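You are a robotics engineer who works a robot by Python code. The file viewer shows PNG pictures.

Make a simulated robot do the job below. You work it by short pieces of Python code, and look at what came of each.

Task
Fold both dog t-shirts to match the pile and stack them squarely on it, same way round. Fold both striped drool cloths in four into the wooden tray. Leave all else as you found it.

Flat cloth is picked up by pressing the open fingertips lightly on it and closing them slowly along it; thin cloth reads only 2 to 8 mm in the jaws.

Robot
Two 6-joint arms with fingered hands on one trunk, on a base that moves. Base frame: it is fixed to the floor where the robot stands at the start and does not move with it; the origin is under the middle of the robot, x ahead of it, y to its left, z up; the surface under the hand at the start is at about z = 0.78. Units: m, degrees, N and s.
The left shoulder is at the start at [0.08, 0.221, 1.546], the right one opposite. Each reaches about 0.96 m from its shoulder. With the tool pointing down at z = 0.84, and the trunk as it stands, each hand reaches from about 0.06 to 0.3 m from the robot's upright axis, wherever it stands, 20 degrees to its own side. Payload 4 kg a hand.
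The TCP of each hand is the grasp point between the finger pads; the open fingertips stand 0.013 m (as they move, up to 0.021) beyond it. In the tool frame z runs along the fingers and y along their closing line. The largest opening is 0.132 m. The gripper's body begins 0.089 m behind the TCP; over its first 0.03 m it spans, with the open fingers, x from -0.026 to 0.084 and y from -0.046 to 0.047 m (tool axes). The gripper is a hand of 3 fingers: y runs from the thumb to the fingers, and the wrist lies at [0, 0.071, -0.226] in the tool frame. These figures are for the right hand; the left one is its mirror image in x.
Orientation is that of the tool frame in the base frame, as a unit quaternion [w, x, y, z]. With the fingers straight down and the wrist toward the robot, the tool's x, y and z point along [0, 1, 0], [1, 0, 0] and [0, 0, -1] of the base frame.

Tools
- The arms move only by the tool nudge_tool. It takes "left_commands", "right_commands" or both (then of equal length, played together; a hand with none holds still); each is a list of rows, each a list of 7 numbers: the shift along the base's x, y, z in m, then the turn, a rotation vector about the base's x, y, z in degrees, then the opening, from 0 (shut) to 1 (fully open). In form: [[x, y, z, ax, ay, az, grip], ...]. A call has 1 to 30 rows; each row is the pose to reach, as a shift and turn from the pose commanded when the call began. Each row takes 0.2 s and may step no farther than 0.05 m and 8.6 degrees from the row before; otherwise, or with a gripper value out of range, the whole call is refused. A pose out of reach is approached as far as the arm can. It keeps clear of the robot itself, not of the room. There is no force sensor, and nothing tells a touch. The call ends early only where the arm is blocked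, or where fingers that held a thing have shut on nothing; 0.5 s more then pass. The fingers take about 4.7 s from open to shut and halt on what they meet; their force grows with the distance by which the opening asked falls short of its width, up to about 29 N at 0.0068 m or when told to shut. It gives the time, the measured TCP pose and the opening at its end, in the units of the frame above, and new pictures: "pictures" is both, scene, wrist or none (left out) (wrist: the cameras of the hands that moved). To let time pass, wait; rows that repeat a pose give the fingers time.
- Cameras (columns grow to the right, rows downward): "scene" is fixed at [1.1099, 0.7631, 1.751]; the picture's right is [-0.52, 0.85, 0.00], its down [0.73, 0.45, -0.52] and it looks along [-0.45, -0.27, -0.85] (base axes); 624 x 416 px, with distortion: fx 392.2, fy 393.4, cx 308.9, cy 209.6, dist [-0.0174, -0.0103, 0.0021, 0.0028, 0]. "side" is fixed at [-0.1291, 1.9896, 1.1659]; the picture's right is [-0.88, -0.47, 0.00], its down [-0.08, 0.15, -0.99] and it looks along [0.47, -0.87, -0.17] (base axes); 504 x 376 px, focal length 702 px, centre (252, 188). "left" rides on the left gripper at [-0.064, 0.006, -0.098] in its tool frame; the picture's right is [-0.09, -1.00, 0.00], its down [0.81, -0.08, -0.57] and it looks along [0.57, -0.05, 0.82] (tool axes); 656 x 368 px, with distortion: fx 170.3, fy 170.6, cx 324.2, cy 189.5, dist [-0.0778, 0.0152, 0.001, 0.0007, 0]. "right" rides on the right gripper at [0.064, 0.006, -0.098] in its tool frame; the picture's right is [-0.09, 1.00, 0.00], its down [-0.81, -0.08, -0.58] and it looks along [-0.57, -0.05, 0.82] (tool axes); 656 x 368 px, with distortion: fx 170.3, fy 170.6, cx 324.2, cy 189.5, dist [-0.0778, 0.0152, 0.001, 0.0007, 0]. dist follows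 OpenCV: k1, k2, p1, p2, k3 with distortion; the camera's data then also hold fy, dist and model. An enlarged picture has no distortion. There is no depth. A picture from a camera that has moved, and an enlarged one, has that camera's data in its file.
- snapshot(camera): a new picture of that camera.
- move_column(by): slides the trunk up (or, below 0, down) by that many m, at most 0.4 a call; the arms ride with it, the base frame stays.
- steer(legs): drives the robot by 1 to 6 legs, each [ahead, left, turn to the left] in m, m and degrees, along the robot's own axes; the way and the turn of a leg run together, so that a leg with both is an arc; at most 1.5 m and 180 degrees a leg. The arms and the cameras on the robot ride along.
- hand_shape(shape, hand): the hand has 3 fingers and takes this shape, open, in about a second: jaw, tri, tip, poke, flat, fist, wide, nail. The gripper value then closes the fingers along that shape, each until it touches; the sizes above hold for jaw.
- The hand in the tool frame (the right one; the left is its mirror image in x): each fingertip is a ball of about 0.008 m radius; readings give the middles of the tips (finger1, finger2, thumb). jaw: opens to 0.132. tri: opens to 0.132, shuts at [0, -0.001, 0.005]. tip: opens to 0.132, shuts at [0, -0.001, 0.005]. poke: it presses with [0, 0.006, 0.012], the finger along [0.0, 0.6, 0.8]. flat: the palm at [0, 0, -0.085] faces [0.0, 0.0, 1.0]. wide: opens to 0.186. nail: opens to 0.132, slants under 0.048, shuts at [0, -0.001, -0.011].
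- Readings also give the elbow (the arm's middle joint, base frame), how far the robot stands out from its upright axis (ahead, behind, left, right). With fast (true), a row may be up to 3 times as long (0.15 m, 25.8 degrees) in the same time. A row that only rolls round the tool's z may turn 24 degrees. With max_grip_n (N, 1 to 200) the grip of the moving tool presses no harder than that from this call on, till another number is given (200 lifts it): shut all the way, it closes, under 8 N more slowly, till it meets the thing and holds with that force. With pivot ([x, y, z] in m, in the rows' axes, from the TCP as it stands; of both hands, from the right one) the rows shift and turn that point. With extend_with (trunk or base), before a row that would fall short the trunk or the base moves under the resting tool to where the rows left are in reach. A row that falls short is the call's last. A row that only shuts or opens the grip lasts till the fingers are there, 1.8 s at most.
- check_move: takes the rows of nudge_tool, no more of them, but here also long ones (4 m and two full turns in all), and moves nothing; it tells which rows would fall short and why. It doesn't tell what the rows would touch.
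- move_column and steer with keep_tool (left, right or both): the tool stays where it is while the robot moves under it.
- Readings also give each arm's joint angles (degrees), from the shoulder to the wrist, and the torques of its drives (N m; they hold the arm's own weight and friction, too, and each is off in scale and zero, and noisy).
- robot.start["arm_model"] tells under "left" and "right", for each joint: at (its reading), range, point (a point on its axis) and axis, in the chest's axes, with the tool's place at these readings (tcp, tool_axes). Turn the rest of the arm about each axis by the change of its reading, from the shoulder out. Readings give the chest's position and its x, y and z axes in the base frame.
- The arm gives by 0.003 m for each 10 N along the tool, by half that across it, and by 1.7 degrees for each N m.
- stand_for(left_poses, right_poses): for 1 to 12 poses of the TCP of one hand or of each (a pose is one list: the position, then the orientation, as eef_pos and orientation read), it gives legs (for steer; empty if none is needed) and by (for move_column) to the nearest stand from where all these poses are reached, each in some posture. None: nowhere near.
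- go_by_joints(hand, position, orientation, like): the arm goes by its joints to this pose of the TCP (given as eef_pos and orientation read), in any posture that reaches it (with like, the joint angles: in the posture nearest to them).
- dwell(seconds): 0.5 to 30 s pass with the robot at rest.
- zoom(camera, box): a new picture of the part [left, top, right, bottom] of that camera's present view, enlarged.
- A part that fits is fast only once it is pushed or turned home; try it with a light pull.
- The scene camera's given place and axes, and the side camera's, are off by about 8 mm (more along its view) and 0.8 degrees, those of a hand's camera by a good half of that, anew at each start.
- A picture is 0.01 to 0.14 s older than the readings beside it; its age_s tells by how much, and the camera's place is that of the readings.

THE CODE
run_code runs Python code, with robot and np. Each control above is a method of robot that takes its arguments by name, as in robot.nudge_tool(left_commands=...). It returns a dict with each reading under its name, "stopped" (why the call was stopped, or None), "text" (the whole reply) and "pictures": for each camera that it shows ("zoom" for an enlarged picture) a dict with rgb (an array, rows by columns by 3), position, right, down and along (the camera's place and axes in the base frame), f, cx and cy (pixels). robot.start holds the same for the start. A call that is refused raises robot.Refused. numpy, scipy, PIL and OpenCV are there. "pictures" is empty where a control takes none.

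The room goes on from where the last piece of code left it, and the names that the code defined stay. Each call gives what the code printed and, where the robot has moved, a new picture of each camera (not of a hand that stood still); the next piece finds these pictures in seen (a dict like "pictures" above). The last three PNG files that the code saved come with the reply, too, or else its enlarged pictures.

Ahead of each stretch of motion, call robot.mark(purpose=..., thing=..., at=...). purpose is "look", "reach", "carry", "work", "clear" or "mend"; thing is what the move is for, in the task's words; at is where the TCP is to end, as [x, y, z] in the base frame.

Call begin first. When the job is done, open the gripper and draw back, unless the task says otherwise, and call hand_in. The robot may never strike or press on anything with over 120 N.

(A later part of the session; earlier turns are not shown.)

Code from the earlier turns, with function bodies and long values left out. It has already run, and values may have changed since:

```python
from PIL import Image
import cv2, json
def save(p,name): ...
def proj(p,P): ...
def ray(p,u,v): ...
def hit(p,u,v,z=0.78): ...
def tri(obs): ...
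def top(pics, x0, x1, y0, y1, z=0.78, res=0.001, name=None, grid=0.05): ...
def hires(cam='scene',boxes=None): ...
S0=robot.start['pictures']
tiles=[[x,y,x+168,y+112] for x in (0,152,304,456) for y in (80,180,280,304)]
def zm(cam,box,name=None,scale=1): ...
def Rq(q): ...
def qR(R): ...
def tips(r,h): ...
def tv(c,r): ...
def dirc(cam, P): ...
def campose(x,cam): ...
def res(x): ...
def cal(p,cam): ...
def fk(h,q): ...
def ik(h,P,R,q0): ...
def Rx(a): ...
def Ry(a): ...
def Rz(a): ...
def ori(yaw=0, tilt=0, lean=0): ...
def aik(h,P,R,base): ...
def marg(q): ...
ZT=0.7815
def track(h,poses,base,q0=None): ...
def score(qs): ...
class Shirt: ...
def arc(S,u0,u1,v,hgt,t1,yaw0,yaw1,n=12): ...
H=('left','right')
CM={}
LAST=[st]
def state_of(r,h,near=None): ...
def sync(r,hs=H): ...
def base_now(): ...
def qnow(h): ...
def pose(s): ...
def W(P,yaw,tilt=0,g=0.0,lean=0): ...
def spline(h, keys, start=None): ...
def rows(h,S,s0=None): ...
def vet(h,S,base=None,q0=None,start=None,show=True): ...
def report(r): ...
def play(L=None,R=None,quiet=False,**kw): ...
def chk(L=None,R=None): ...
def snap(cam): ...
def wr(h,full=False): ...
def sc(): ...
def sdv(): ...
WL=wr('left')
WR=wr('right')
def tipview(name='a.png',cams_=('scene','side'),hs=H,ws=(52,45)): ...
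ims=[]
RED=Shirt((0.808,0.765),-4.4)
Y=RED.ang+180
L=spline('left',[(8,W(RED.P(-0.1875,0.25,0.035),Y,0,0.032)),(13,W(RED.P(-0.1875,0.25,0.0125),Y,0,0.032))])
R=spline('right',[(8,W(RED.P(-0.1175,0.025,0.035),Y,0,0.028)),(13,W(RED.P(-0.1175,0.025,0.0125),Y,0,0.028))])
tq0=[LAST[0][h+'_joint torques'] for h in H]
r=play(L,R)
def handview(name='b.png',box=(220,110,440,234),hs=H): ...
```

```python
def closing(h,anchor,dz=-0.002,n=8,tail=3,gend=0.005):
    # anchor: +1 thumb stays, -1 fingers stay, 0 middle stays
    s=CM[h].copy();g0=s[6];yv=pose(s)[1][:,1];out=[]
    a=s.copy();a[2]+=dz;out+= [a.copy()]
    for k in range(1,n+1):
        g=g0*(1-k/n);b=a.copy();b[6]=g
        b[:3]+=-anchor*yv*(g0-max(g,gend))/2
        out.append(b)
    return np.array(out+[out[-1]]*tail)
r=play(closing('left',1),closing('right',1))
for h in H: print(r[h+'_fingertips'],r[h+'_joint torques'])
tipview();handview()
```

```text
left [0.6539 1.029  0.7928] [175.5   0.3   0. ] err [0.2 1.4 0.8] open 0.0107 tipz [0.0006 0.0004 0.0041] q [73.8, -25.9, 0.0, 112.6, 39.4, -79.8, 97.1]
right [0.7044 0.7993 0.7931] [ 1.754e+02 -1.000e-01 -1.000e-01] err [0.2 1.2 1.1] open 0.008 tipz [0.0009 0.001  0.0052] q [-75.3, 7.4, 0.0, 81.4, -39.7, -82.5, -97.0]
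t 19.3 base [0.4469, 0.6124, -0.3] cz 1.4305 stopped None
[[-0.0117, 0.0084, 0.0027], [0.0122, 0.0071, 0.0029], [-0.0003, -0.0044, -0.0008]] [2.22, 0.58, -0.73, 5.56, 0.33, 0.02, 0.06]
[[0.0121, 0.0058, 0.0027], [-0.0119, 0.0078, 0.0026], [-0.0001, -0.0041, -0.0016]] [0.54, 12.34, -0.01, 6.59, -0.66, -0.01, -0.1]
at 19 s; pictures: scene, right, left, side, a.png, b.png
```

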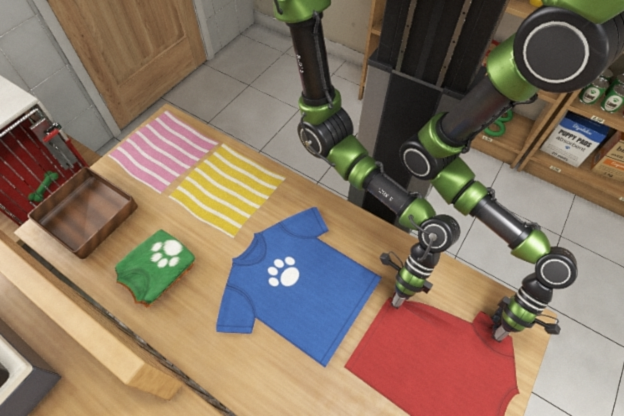

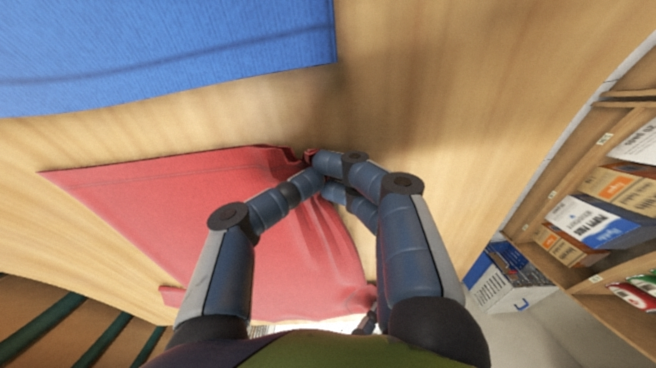

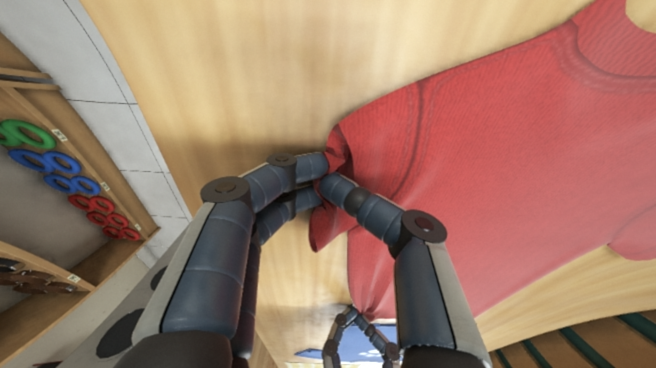

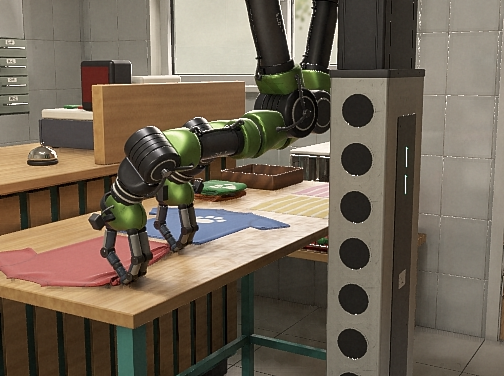

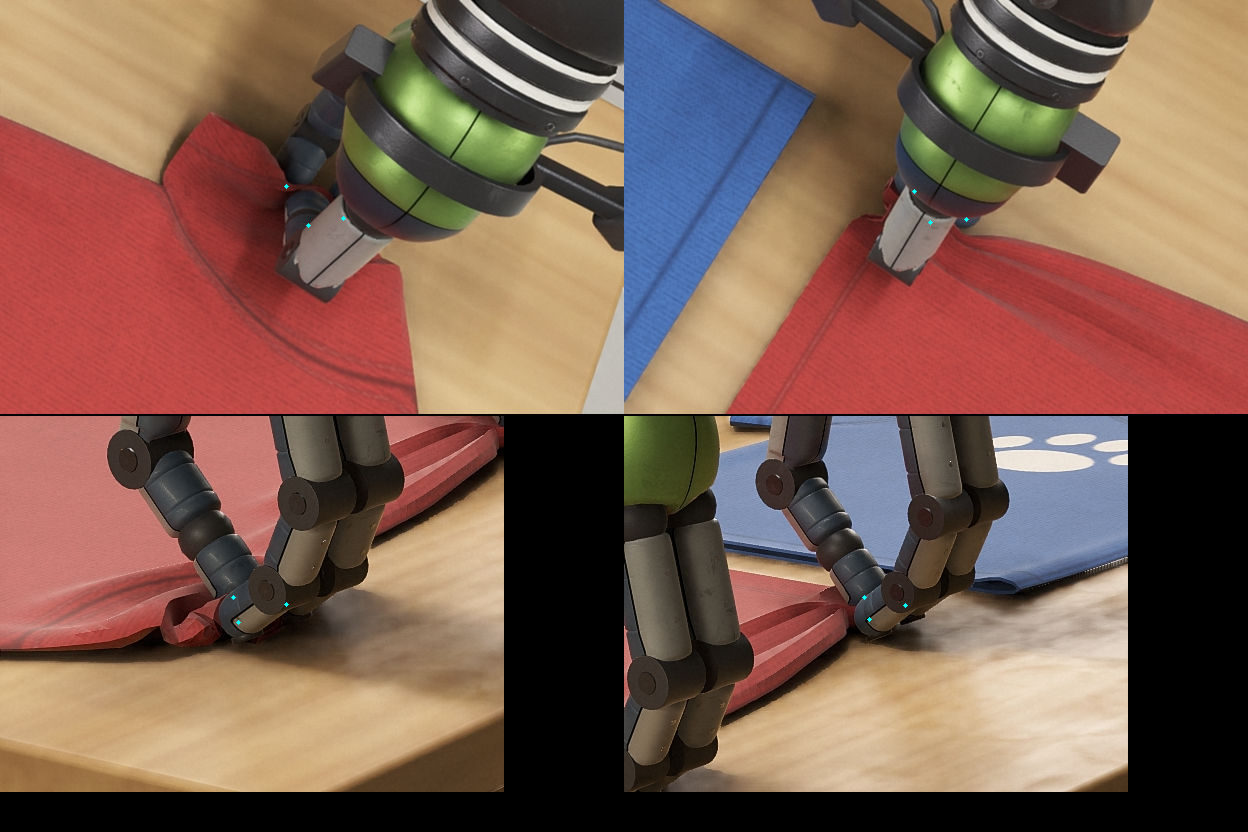

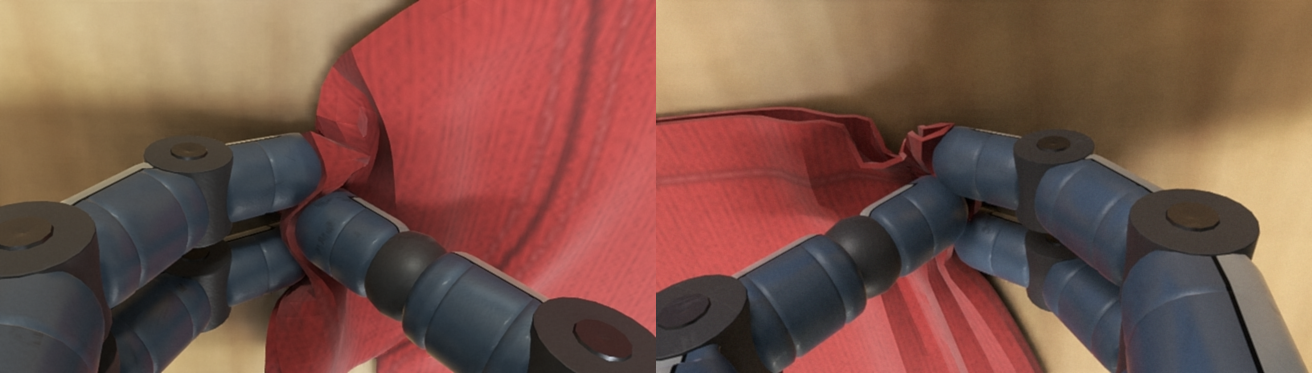

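```python
print(RED.uv(CM['left']),RED.uv(CM['right']))
robot.mark(purpose='work',thing='red dog t-shirt, fold near side in',at=RED.P(0.025,0.25,0.025).tolist())
L=spline('left',[(4,W(RED.P(-0.165,0.25,0.05),Y,4)),(11,W(RED.P(-0.08,0.25,0.10),Y-2,20))])
R=spline('right',[(4,W(RED.P(-0.104,0.025,0.028),Y,4)),(11,W(RED.P(-0.078,0.025,0.048),Y,20))])
vet('left',L);vet('right',R)
r=play(L,R)
def look(box=(330,260,570,416),sbox=(0,170,240,320),name='a.png'):
    a=zm('scene',list(box))['rgb'];b=zm('side',list(sbox))['rgb']
    o=np.zeros((416,624+504,3),np.uint8);o[:a.shape[0],:a.shape[1]]=a[:416];o[:b.shape[0],624:624+b.shape[1]]=b
    Image.fromarray(o).save(name)
look();handview()
```

```text
[-0.174  0.25 ] [-0.106  0.025]
left step 0.019 3.1 margin [ 32.  40.  25. 124.  23.  35.] min|q5| 80.0 dq 6.0 end [ 39. -12. 119.  14. -92. 137.]
right step 0.006 3.1 margin [ 31.  73.  62. 124.  28.  58.] min|q5| 82.0 dq 3.0 end [ -62.   12.   83.  -18.  -87. -114.]
left [0.7481 1.0211 0.8807] [1.738e+02 2.010e+01 1.000e-01] err [ 0.7  0.7 -0.8] open 0.0104 tipz [0.0909 0.0898 0.0904] q [38.9, -12.0, 0.0, 118.7, 14.1, -92.2, 137.4]
right [0.7334 0.797  0.8287] [175.6  19.8   0. ] err [ 1.3  1.1 -0.8] open 0.0072 tipz [0.0391 0.0388 0.0389] q [-61.8, 12.0, 0.0, 83.4, -18.5, -87.0, -114.3]
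t 22.0 base [0.4469, 0.6124, -0.3] cz 1.4304 stopped None
at 22 s; pictures: scene, right, left, side, a.png, b.png
```

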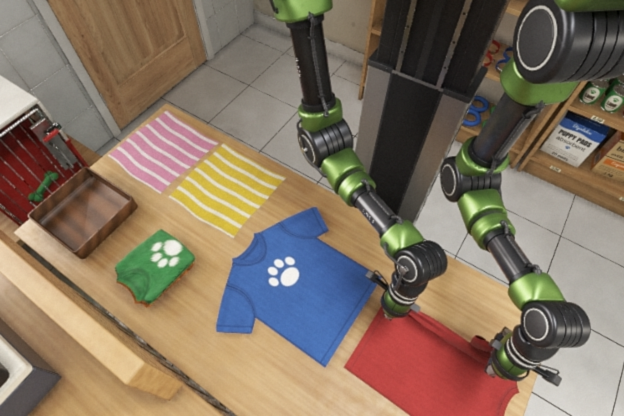

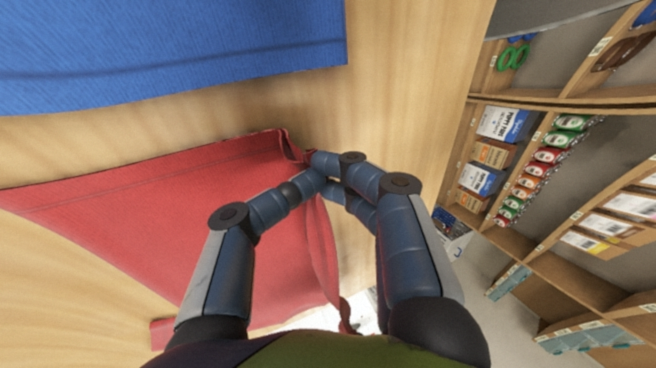

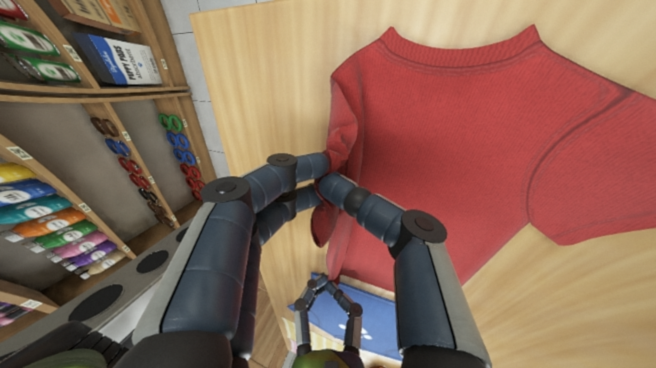

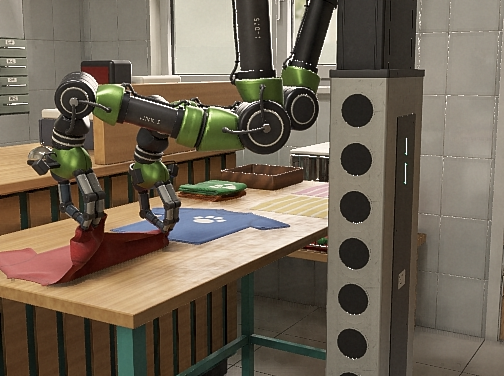

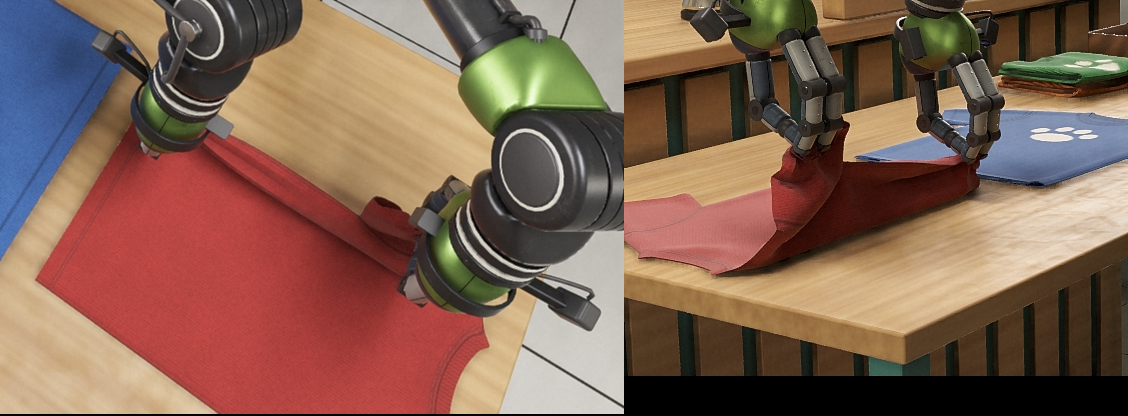

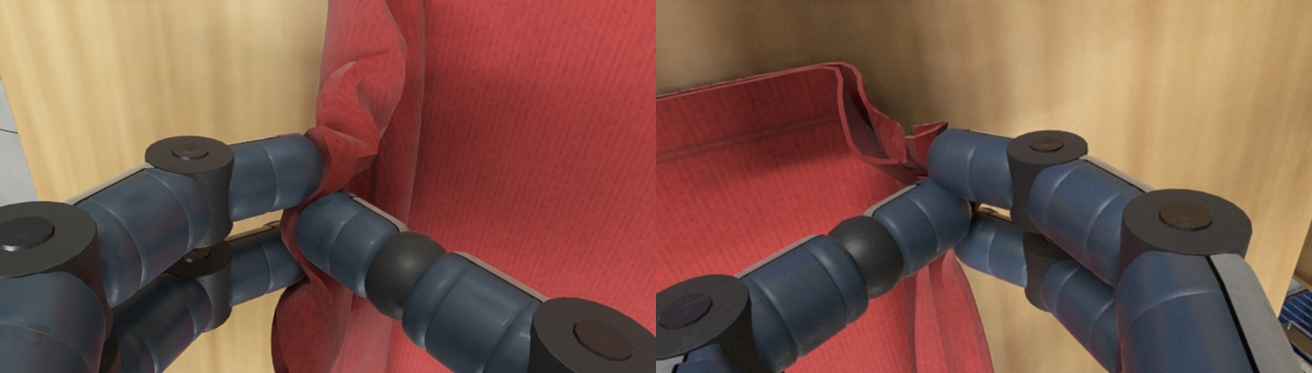

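```python
def stop(pics,S,u0=-0.24,u1=0.24,v0=-0.04,v1=0.40,z=0.004,res=0.0008,lines=(-0.074,0,0.074),name=None):
    # shirt view: up = +u, left = +v
    if isinstance(pics,dict): pics=[pics]
    us=np.arange(u1,u0,-res);vs=np.arange(v1,v0,-res);U,V=np.meshgrid(us,vs,indexing='ij')
    P=np.concatenate([S.o+U[...,None]*S.u+V[...,None]*S.v,np.full(U.shape+(1,),ZT+z)],-1)
    out=np.zeros(U.shape+(3,),np.uint8)
    for p in pics:
        uv=proj(p,P).astype(np.float32);im=cv2.remap(p['rgb'],uv[...,0],uv[...,1],cv2.INTER_CUBIC);h,w=p['rgb'].shape[:2]
        m=(uv[...,0]>=0)&(uv[...,0]<=w-1)&(uv[...,1]>=0)&(uv[...,1]<=h-1);out[m]=im[m]
    ov=out.copy()
    for u in np.arange(np.ceil(u0/0.05)*0.05,u1,0.05): r=int(round((u1-u)/res));cv2.line(ov,(0,r),(ov.shape[1],r),(0,0,0),1)
    for v in np.arange(np.ceil(v0/0.05)*0.05,v1,0.05): c=int(round((v1-v)/res));cv2.line(ov,(c,0),(c,ov.shape[0]),(0,0,0),1)
    for u in lines: r=int(round((u1-u)/res));cv2.line(ov,(0,r),(ov.shape[1],r),(0,255,0),1)
    out=cv2.addWeighted(ov,0.35,out,0.65,0)
    for u in np.arange(np.ceil(u0/0.05)*0.05,u1,0.05): cv2.putText(out,'%.2f'%u,(2,int(round((u1-u)/res))-2),0,0.4,(0,255,255),1)
    for v in np.arange(np.ceil(v0/0.05)*0.05,v1,0.05): cv2.putText(out,'%.2f'%v,(int(round((v1-v)/res))+1,12),0,0.35,(0,255,255),1)
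    if name: Image.fromarray(out).save(name)
    return out
# the hand cameras showed the scene camera 3 mm short in x here
_cal=cal
def cal(p,cam):
    q=_cal(p,cam)
    if cam=='scene': q['position']=q['position']+np.array([0.003,0.001,0])
    return q
def views(S,name='a.png',which=('scene','left'),**k):
    f={'scene':sc,'side':sdv,'left':lambda:wr('left'),'right':lambda:wr('right')}
    Image.fromarray(np.hstack([stop(f[w](),S,**k) for w in which])).save(name)
views(RED,'a.png',('scene','left'));views(RED,'b.png',('right','side'))
```

```text
at 22 s; pictures: a.png, b.png
```

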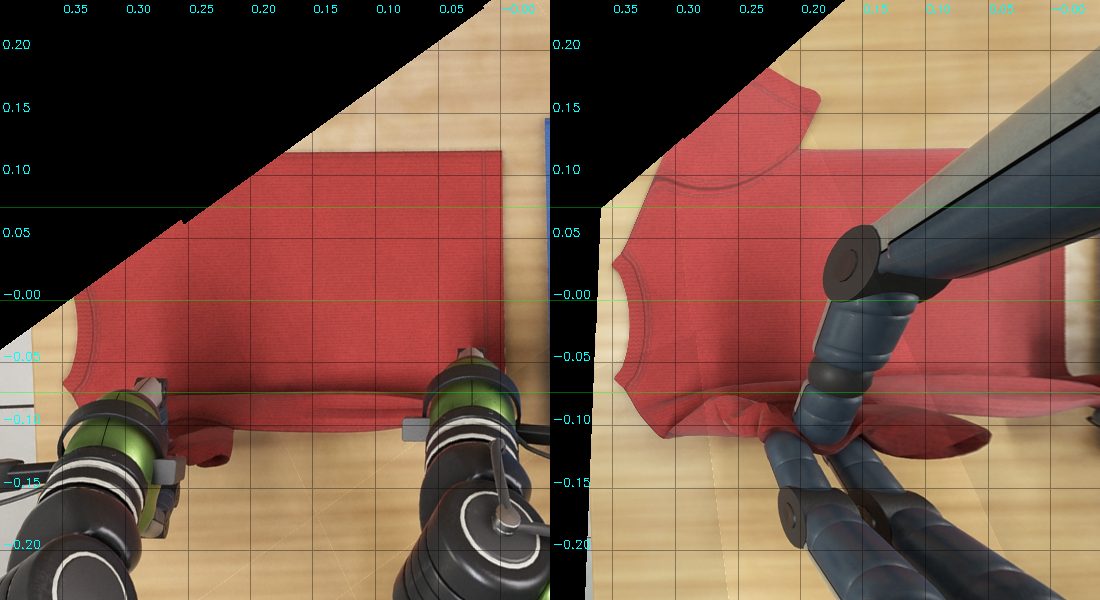

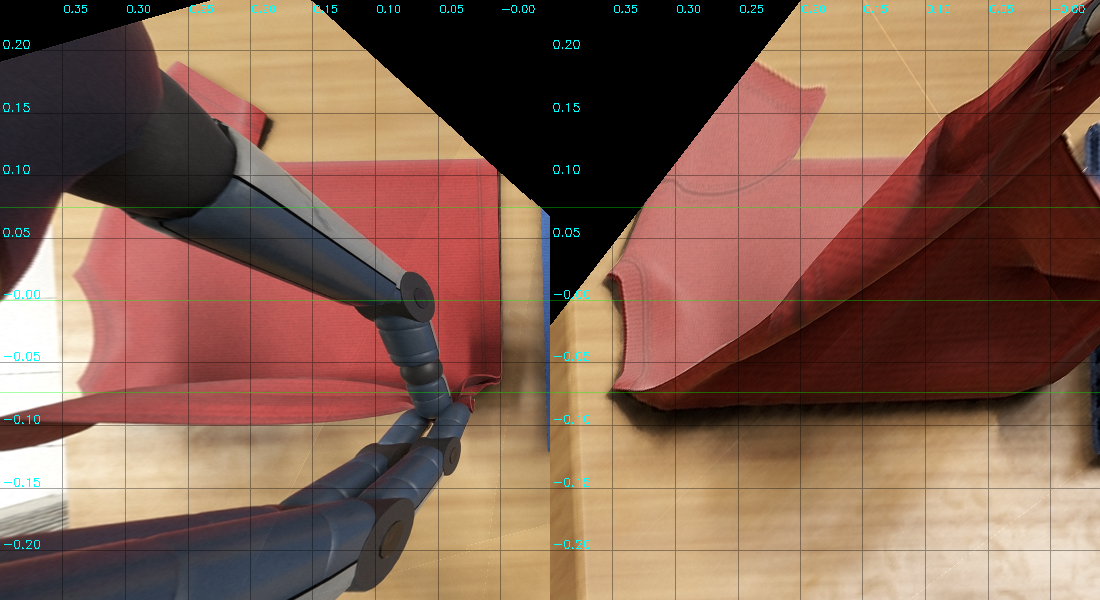

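```python
RED=Shirt(RED.P(-0.016,0),RED.ang)
print(RED.uv(CM['left']),RED.uv(CM['right']))
L=spline('left',[(5,W(RED.P(-0.005,0.25,0.07),Y-5,32)),(10,W(RED.P(0.025,0.25,0.024),Y-7,40))])
R=spline('right',[(5,W(RED.P(-0.05,0.025,0.035),Y,32)),(10,W(RED.P(-0.04,0.025,0.022),Y,40))])
vet('left',L);vet('right',R)
r=play(L,R)
look();handview();views(RED,'c.png',('scene','left'))
```

```text
[-0.064  0.25 ] [-0.062  0.025]
left step 0.017 3.2 margin [ 68.  54.  28. 150.  21.  26.] min|q5| 89.0 dq 5.0 end [ 23.   8.  82.   0. -89. 146.]
right step 0.005 3.1 margin [ 45.  78.  60. 146.  28.  48.] min|q5| 84.0 dq 3.0 end [ -52.   21.   62.   -0.  -84. -124.]
left [0.837  1.0144 0.8046] [1.686e+02 4.010e+01 1.000e-01] err [ 0.8  0.8 -0.9] open 0.0102 tipz [0.0174 0.0165 0.0129] q [22.3, 7.9, 0.0, 81.8, 0.0, -89.7, 146.5]
right [0.7552 0.7955 0.8032] [ 1.756e+02  3.990e+01 -1.000e-01] err [ 1.1  1.3 -0.3] open 0.007 tipz [0.015  0.016  0.0124] q [-51.2, 21.3, 0.0, 62.9, 0.0, -83.9, -124.6]
t 24.9 base [0.4469, 0.6124, -0.3] cz 1.4304 stopped None
at 25 s; pictures: scene, right, left, side, a.png, b.png, c.png
```

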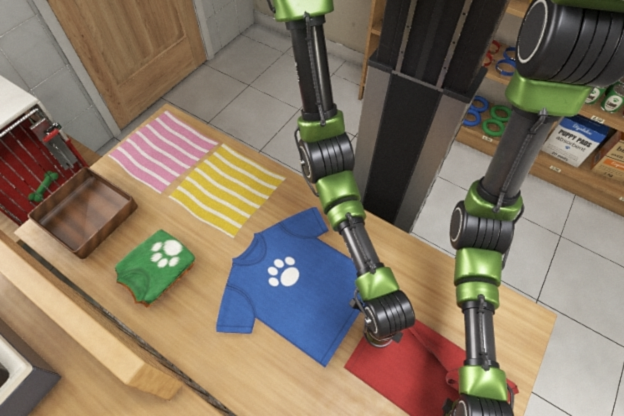

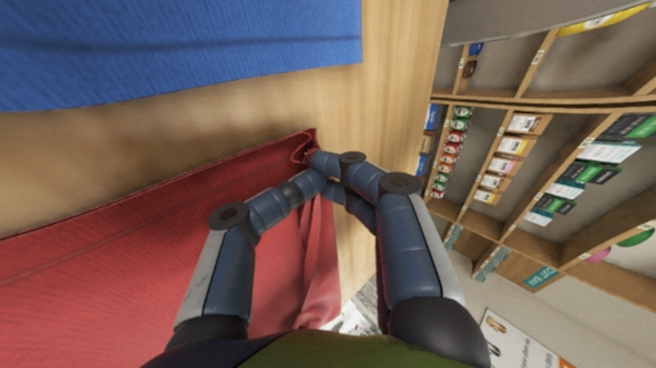

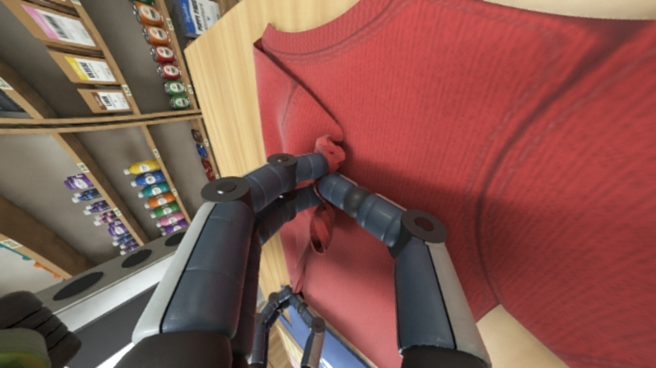

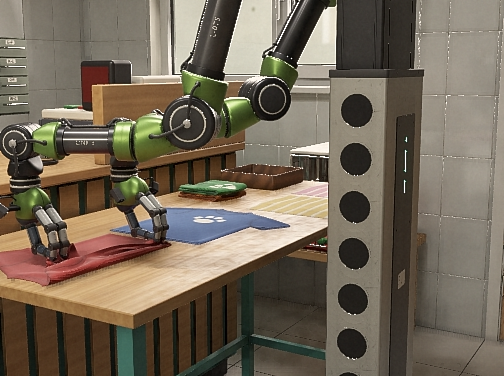

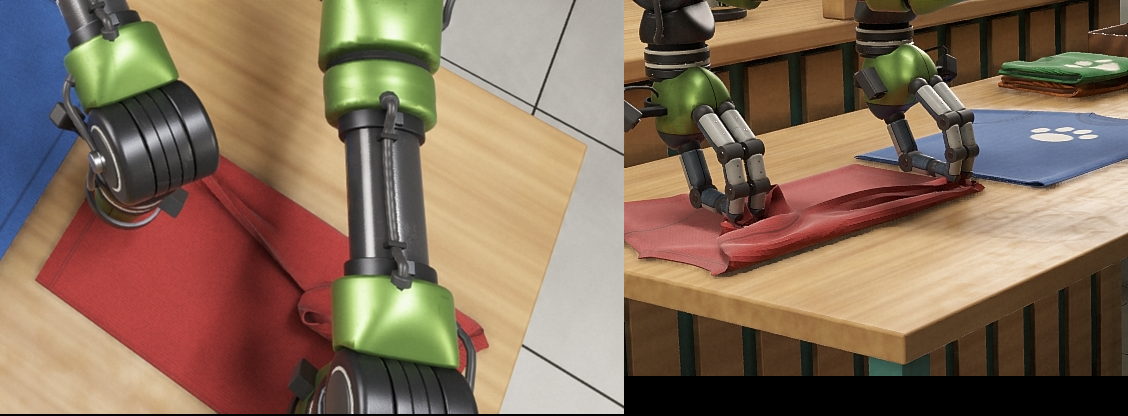

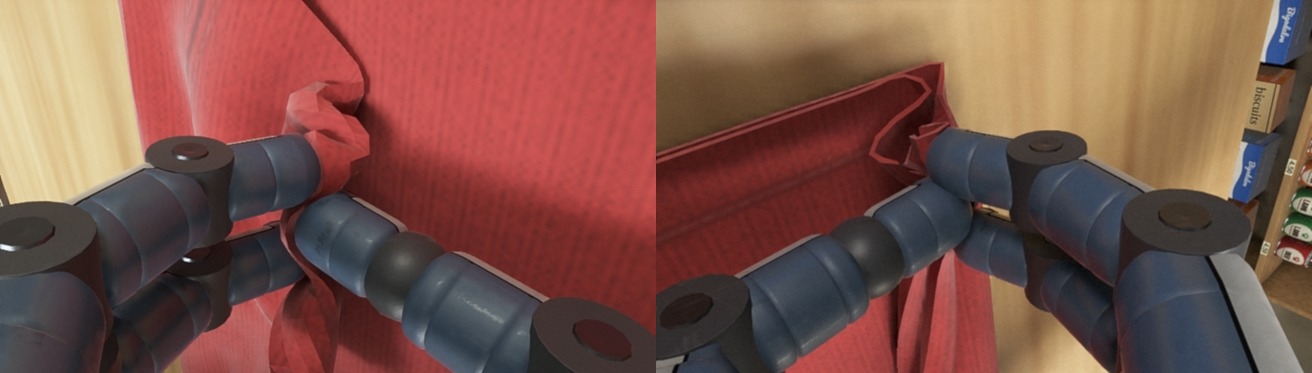

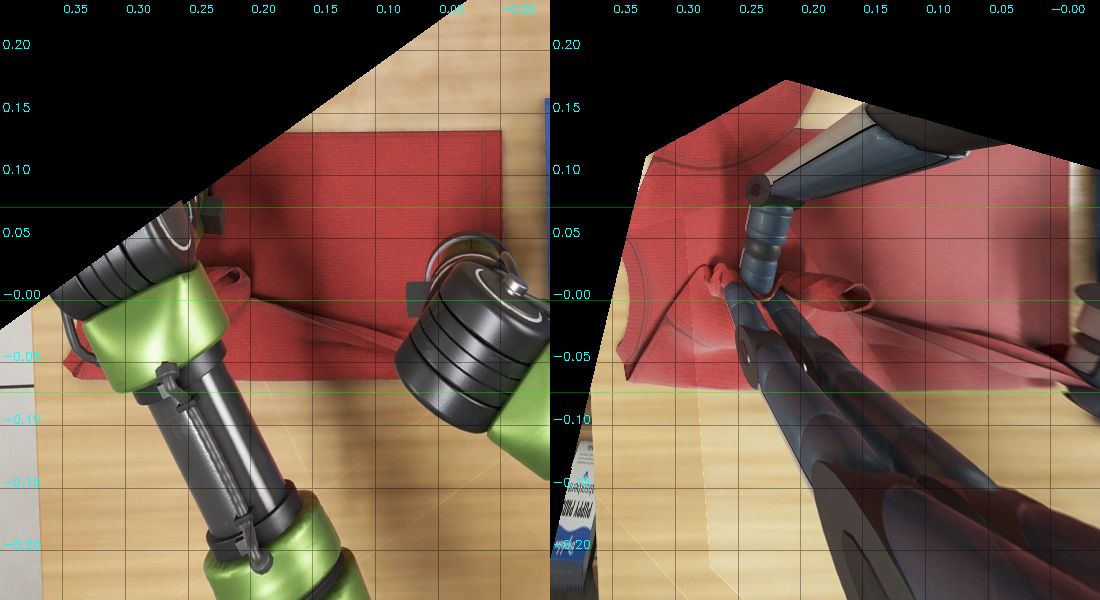

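```python
robot.mark(purpose='clear',thing='red dog t-shirt, near flap',at=RED.P(0.06,0.25,0.035).tolist())
L=spline('left',[(2,W(RED.P(0.027,0.25,0.023),Y-7,40,0.0)),(7,W(RED.P(0.033,0.25,0.025),Y-7,38,0.026))])
R=spline('right',[(2,W(RED.P(-0.03,0.025,0.021),Y,40,0.0)),(7,W(RED.P(-0.024,0.025,0.024),Y,38,0.026))])
r=play(L,R)
look();handview()
```

```text
left [0.8446 1.0137 0.8059] [168.7  38.2  -0. ] err [ 0.5  0.7 -0.6] open 0.0253 tipz [0.0245 0.0258 0.0013] q [22.4, 7.9, 0.0, 82.4, 1.0, -88.6, 146.4]
right [0.771  0.7943 0.8062] [175.5  37.8   0. ] err [1.  1.3 0.7] open 0.0275 tipz [0.0256 0.0256 0.0019] q [-50.5, 22.2, 0.0, 62.5, -1.7, -83.4, -125.1]
t 27.2 base [0.4469, 0.6124, -0.3] cz 1.4306 stopped None
at 27 s; pictures: scene, right, left, side, a.png, b.png
```

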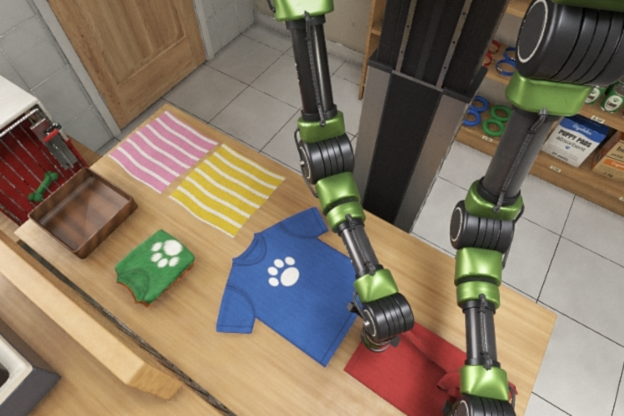

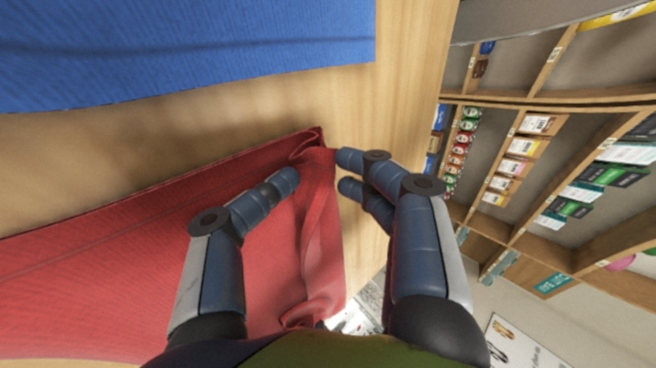

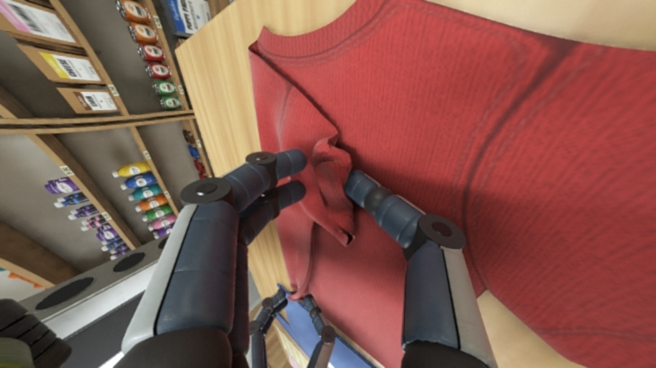

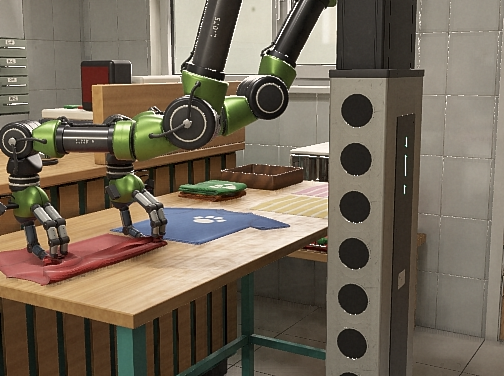

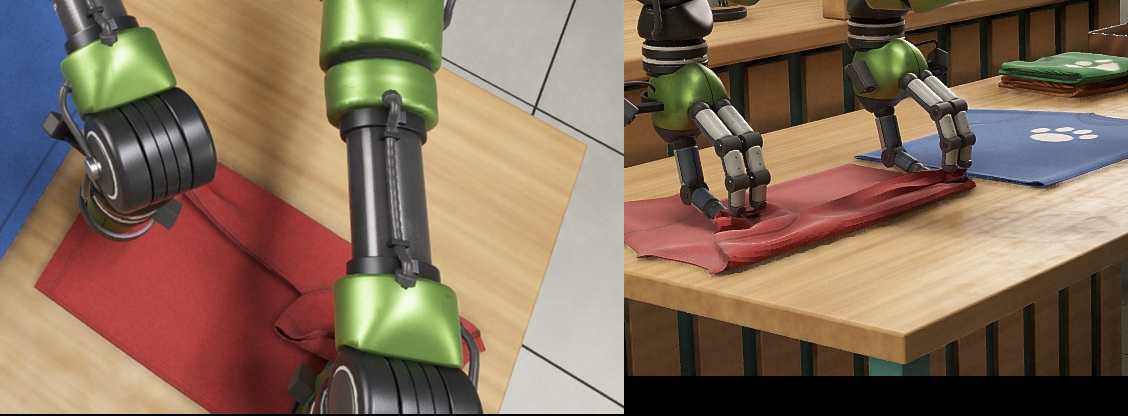

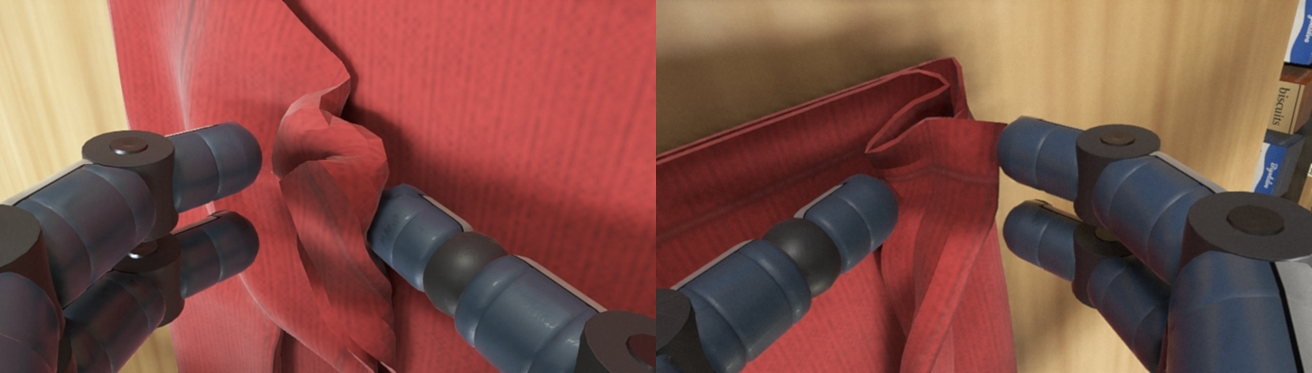

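```python
def WF(P,yaw,tilt,g,which=1):
    # state with the finger pair's (which=1) or thumb's (-1) ball centre at P
    R=ori(yaw,tilt);return W(np.array(P)-R@np.array([0,which*(g/2+0.0085),0.005 if which>0 else 0.004]),yaw,tilt,g)
g=0.026
L=spline('left',[(4,WF(RED.P(0.028,0.25,0.028),Y-5,17,g)),(7,WF(RED.P(0.05,0.25,0.021),Y-3,4,g)),(11,WF(RED.P(0.085,0.25,0.019),Y,0,g)),(17,W(RED.P(0.17,0.25,0.07),Y,0,0.026))])
R=spline('right',[(4,WF(RED.P(-0.028,0.025,0.028),Y,17,g)),(7,WF(RED.P(-0.008,0.025,0.020),Y,4,g)),(11,WF(RED.P(0.022,0.025,0.018),Y,0,g)),(17,W(RED.P(0.11,0.025,0.07),Y,0,0.026))])
vet('left',L);vet('right',R)
r=play(L,R)
look();views(RED,'b.png',('right','side'));views(RED,'c.png',('scene','left'))
```

```text
left step 0.018 7.0 margin [ 75.  61.  49. 139.  27.  24.] min|q5| 60.0 dq 4.0 end [ 25.   6.  93.  20. -64. 148.]
right step 0.019 6.9 margin [ 46.  79.  60. 127.  32.  47.] min|q5| 71.0 dq 6.0 end [ -53.   19.   75.  -34.  -73. -119.]
left [0.9817 1.0036 0.8501] [1.754e+02 1.000e-01 1.000e-01] err [ 1.   1.2 -1.4] open 0.0256 tipz [0.0545 0.0557 0.0568] q [24.7, 6.2, 0.0, 92.7, 20.4, -64.1, 147.7]
right [0.9045 0.7838 0.8507] [1.755e+02 2.000e-01 1.000e-01] err [ 0.9  1.1 -0.8] open 0.0258 tipz [0.056  0.0566 0.0569] q [-52.3, 19.1, 0.0, 75.4, -34.1, -73.0, -119.6]
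t 31.1 base [0.4469, 0.6124, -0.3] cz 1.4304 stopped None
at 31 s; pictures: scene, right, left, side, a.png, b.png, c.png
```

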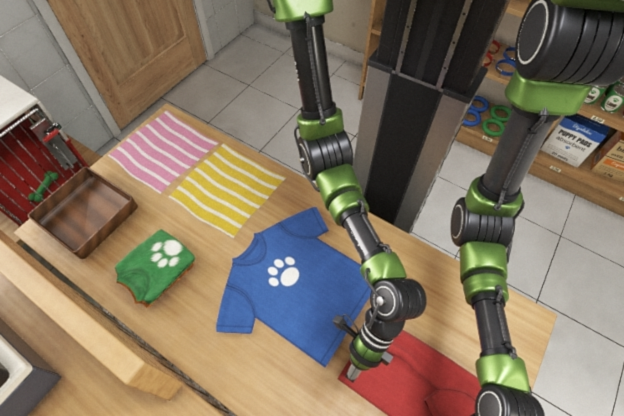

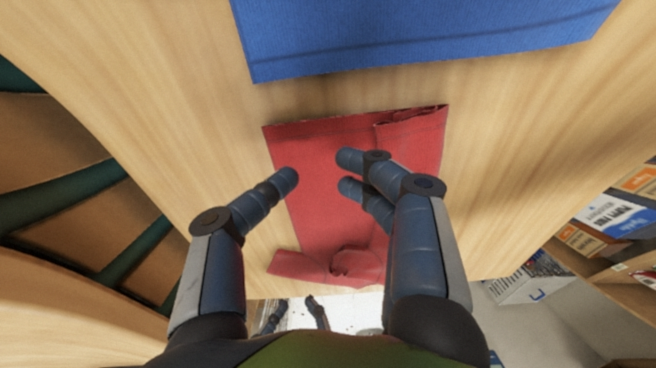

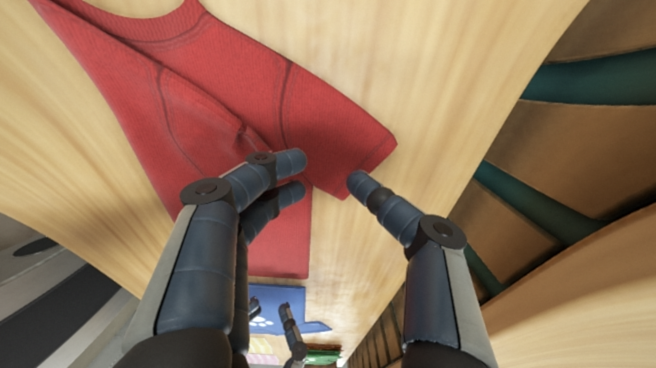

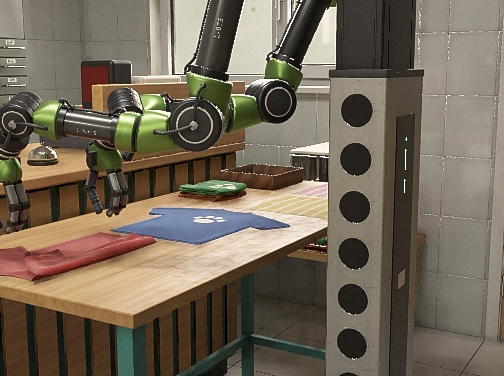

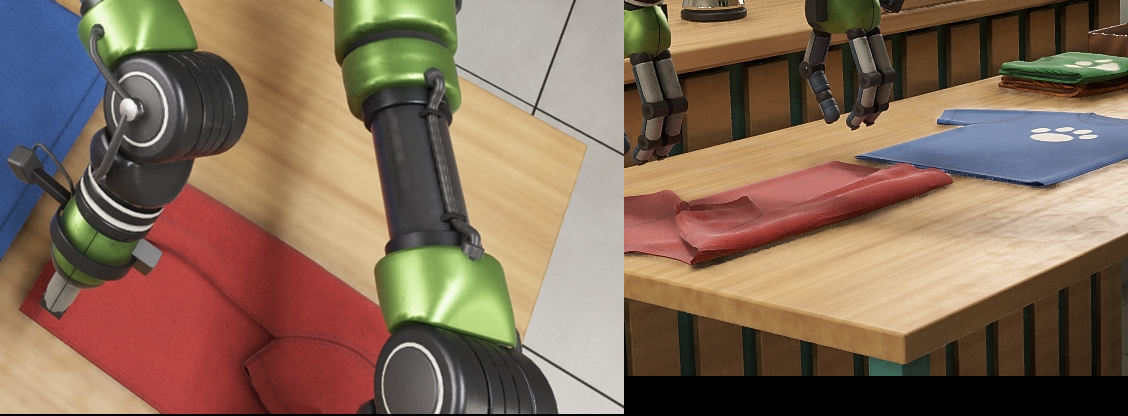

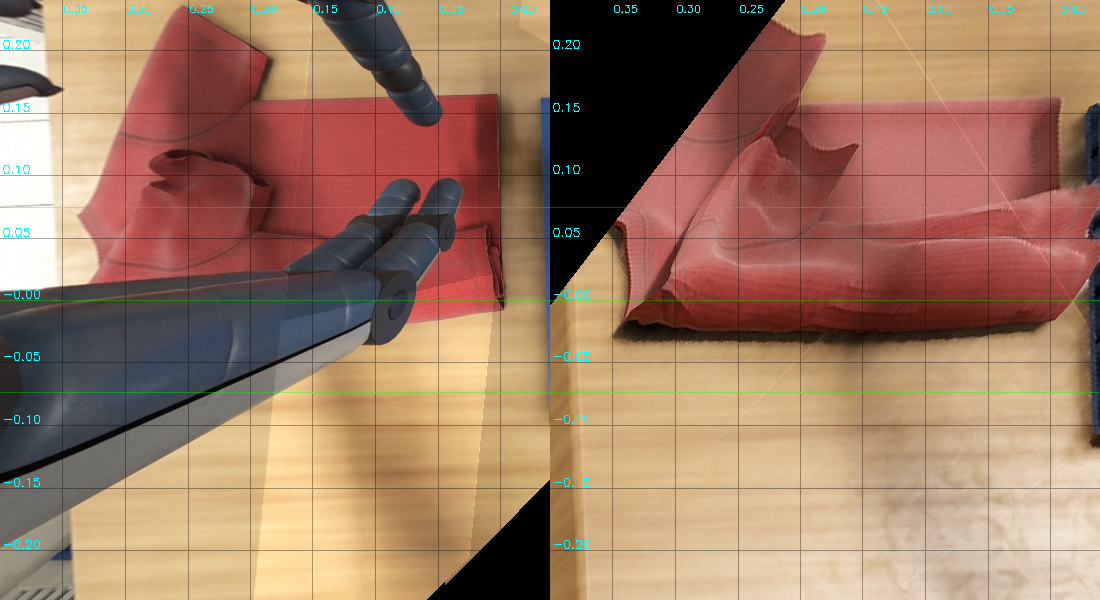

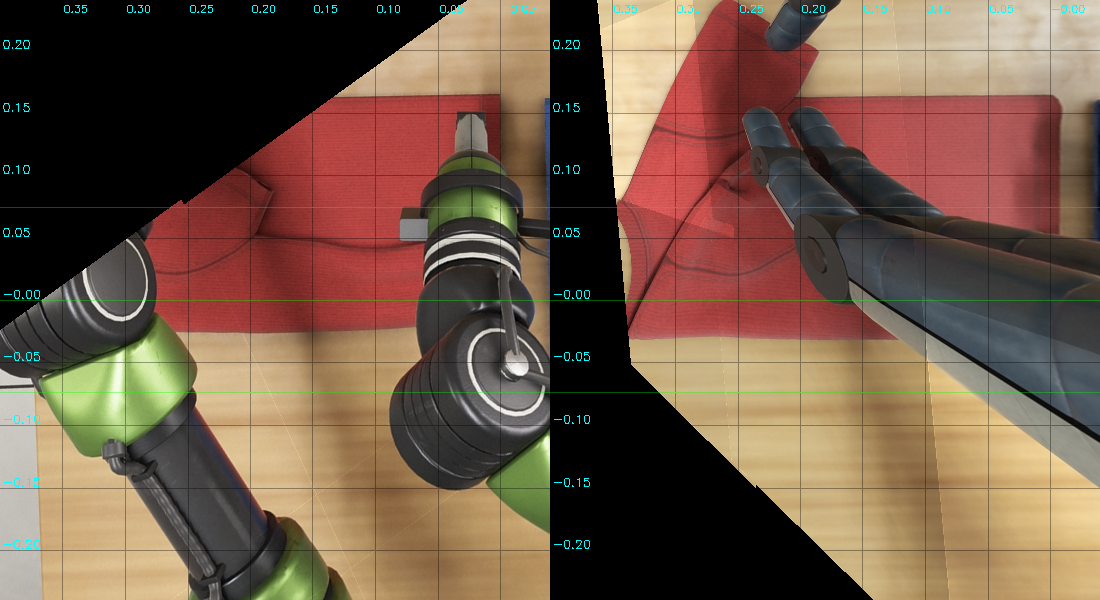

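```python
zm('right',[340,80,470,153],'a.png',2)
zm('side',[0,215,170,300],'b.png',2)
zm('left',[20,0,340,180],'c.png',2)
```

```text
at 31 s; pictures: a.png, b.png, c.png
```

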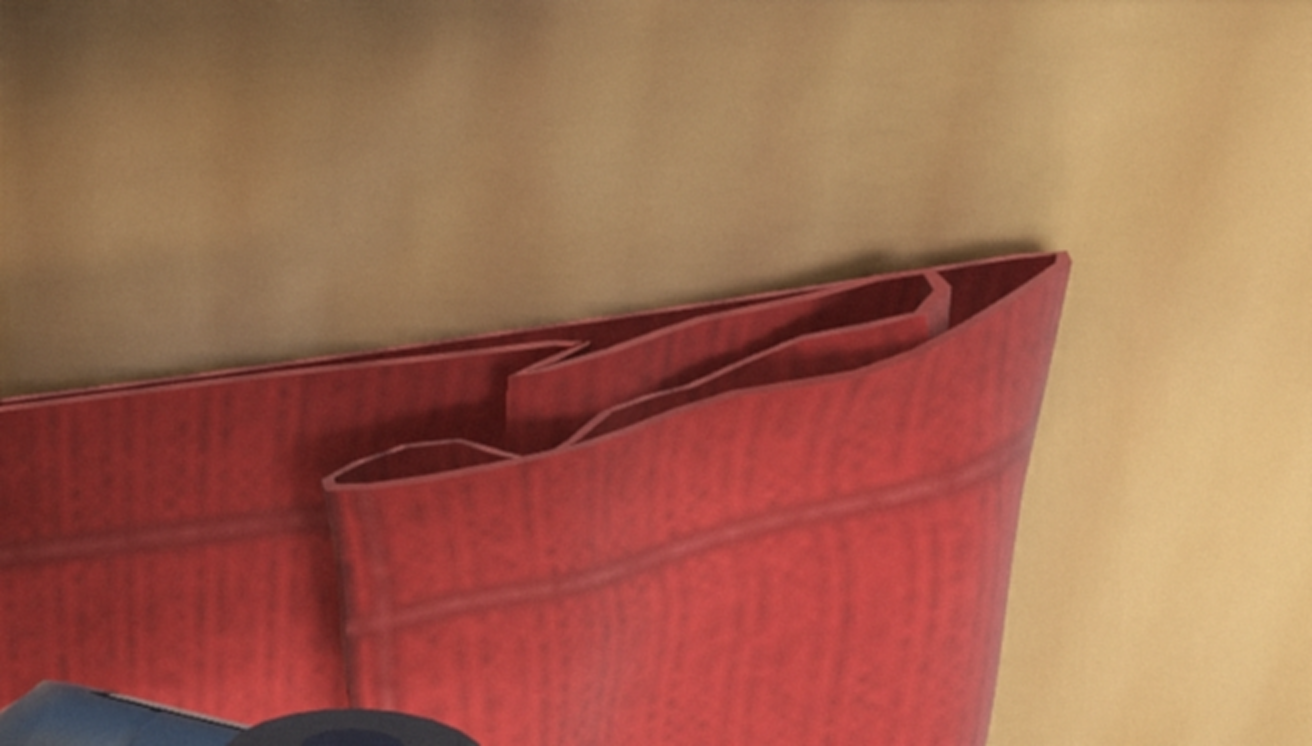

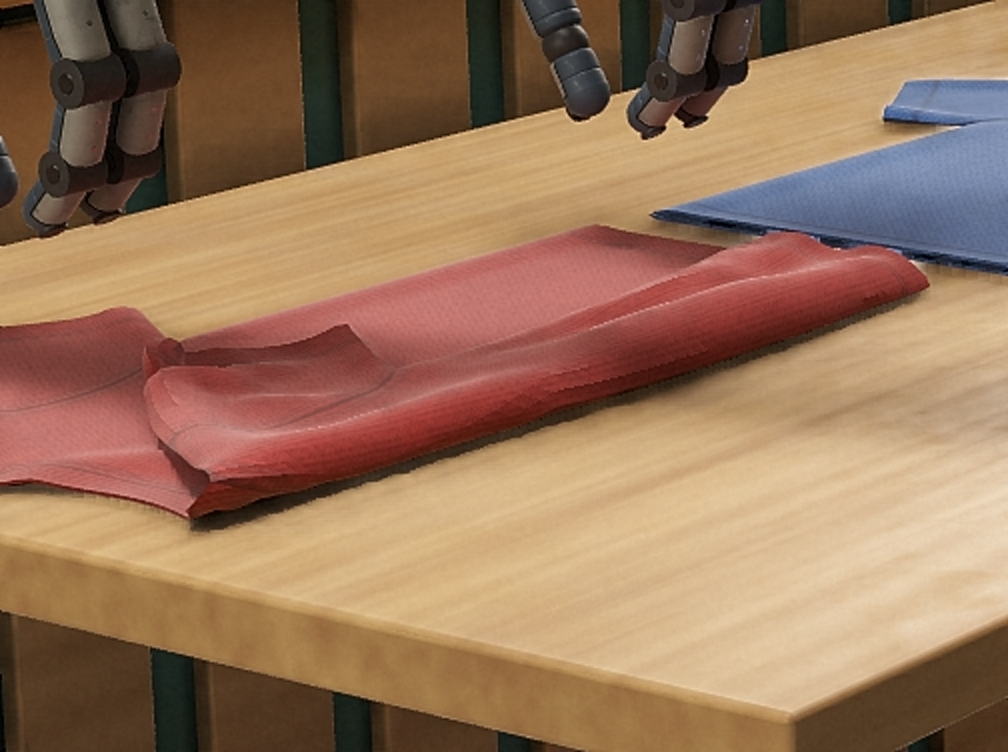

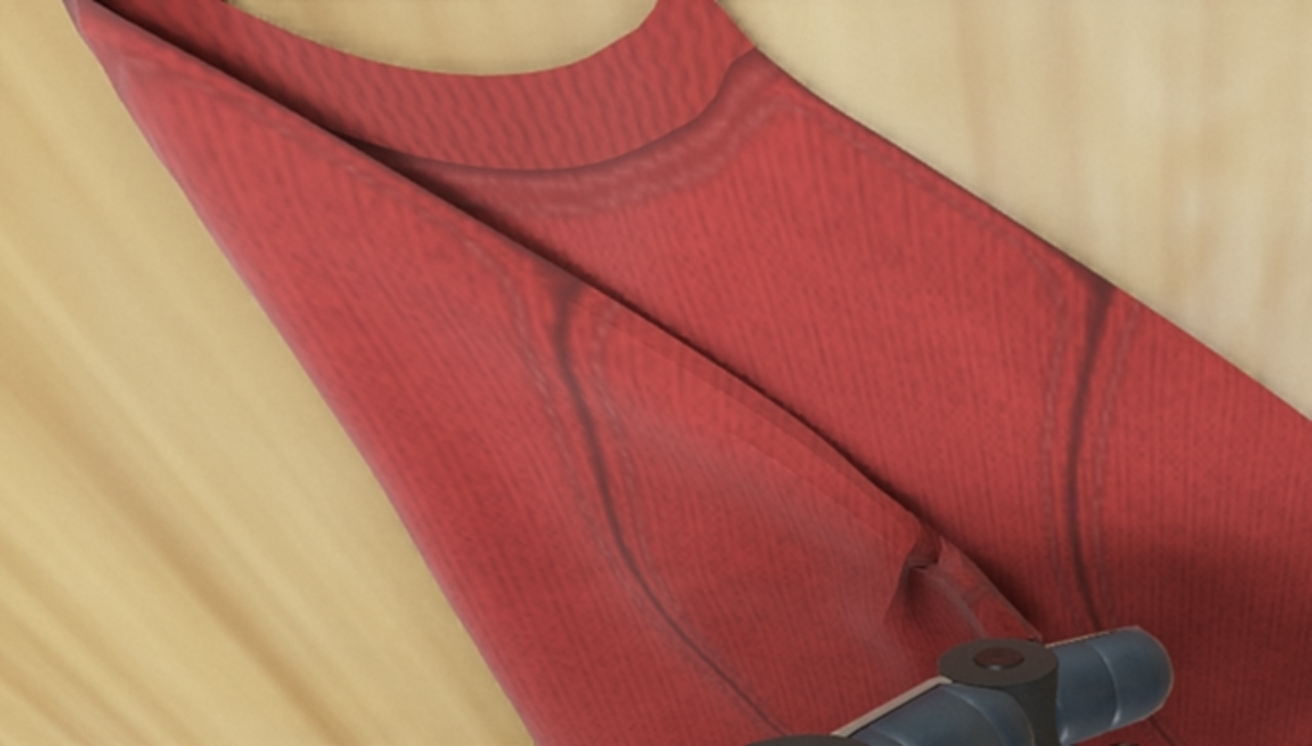

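```python
RED=Shirt(RED.P(0.029,0),RED.ang)
pl=snap('left');pr=snap('right')
for n,p,uv in [('tip',pl,(397,142)),('low',pl,(344,199)),('hemfar',pr,(262,127)),('fold',pr,(447,104)),('flap',pr,(373,124))]:
    print(n,RED.uv(hit(p,*uv,z=ZT+0.004)).round(4))
views(RED,'a.png',('left','right'),u0=-0.12,u1=0.26,res=0.0007)
```

```text
tip [0.2117 0.2619]
low [0.1714 0.188 ]
hemfar [0.1352 0.0035]
fold [-0.0349 -0.0027]
flap [0.0316 0.0106]
at 31 s; pictures: a.png
```

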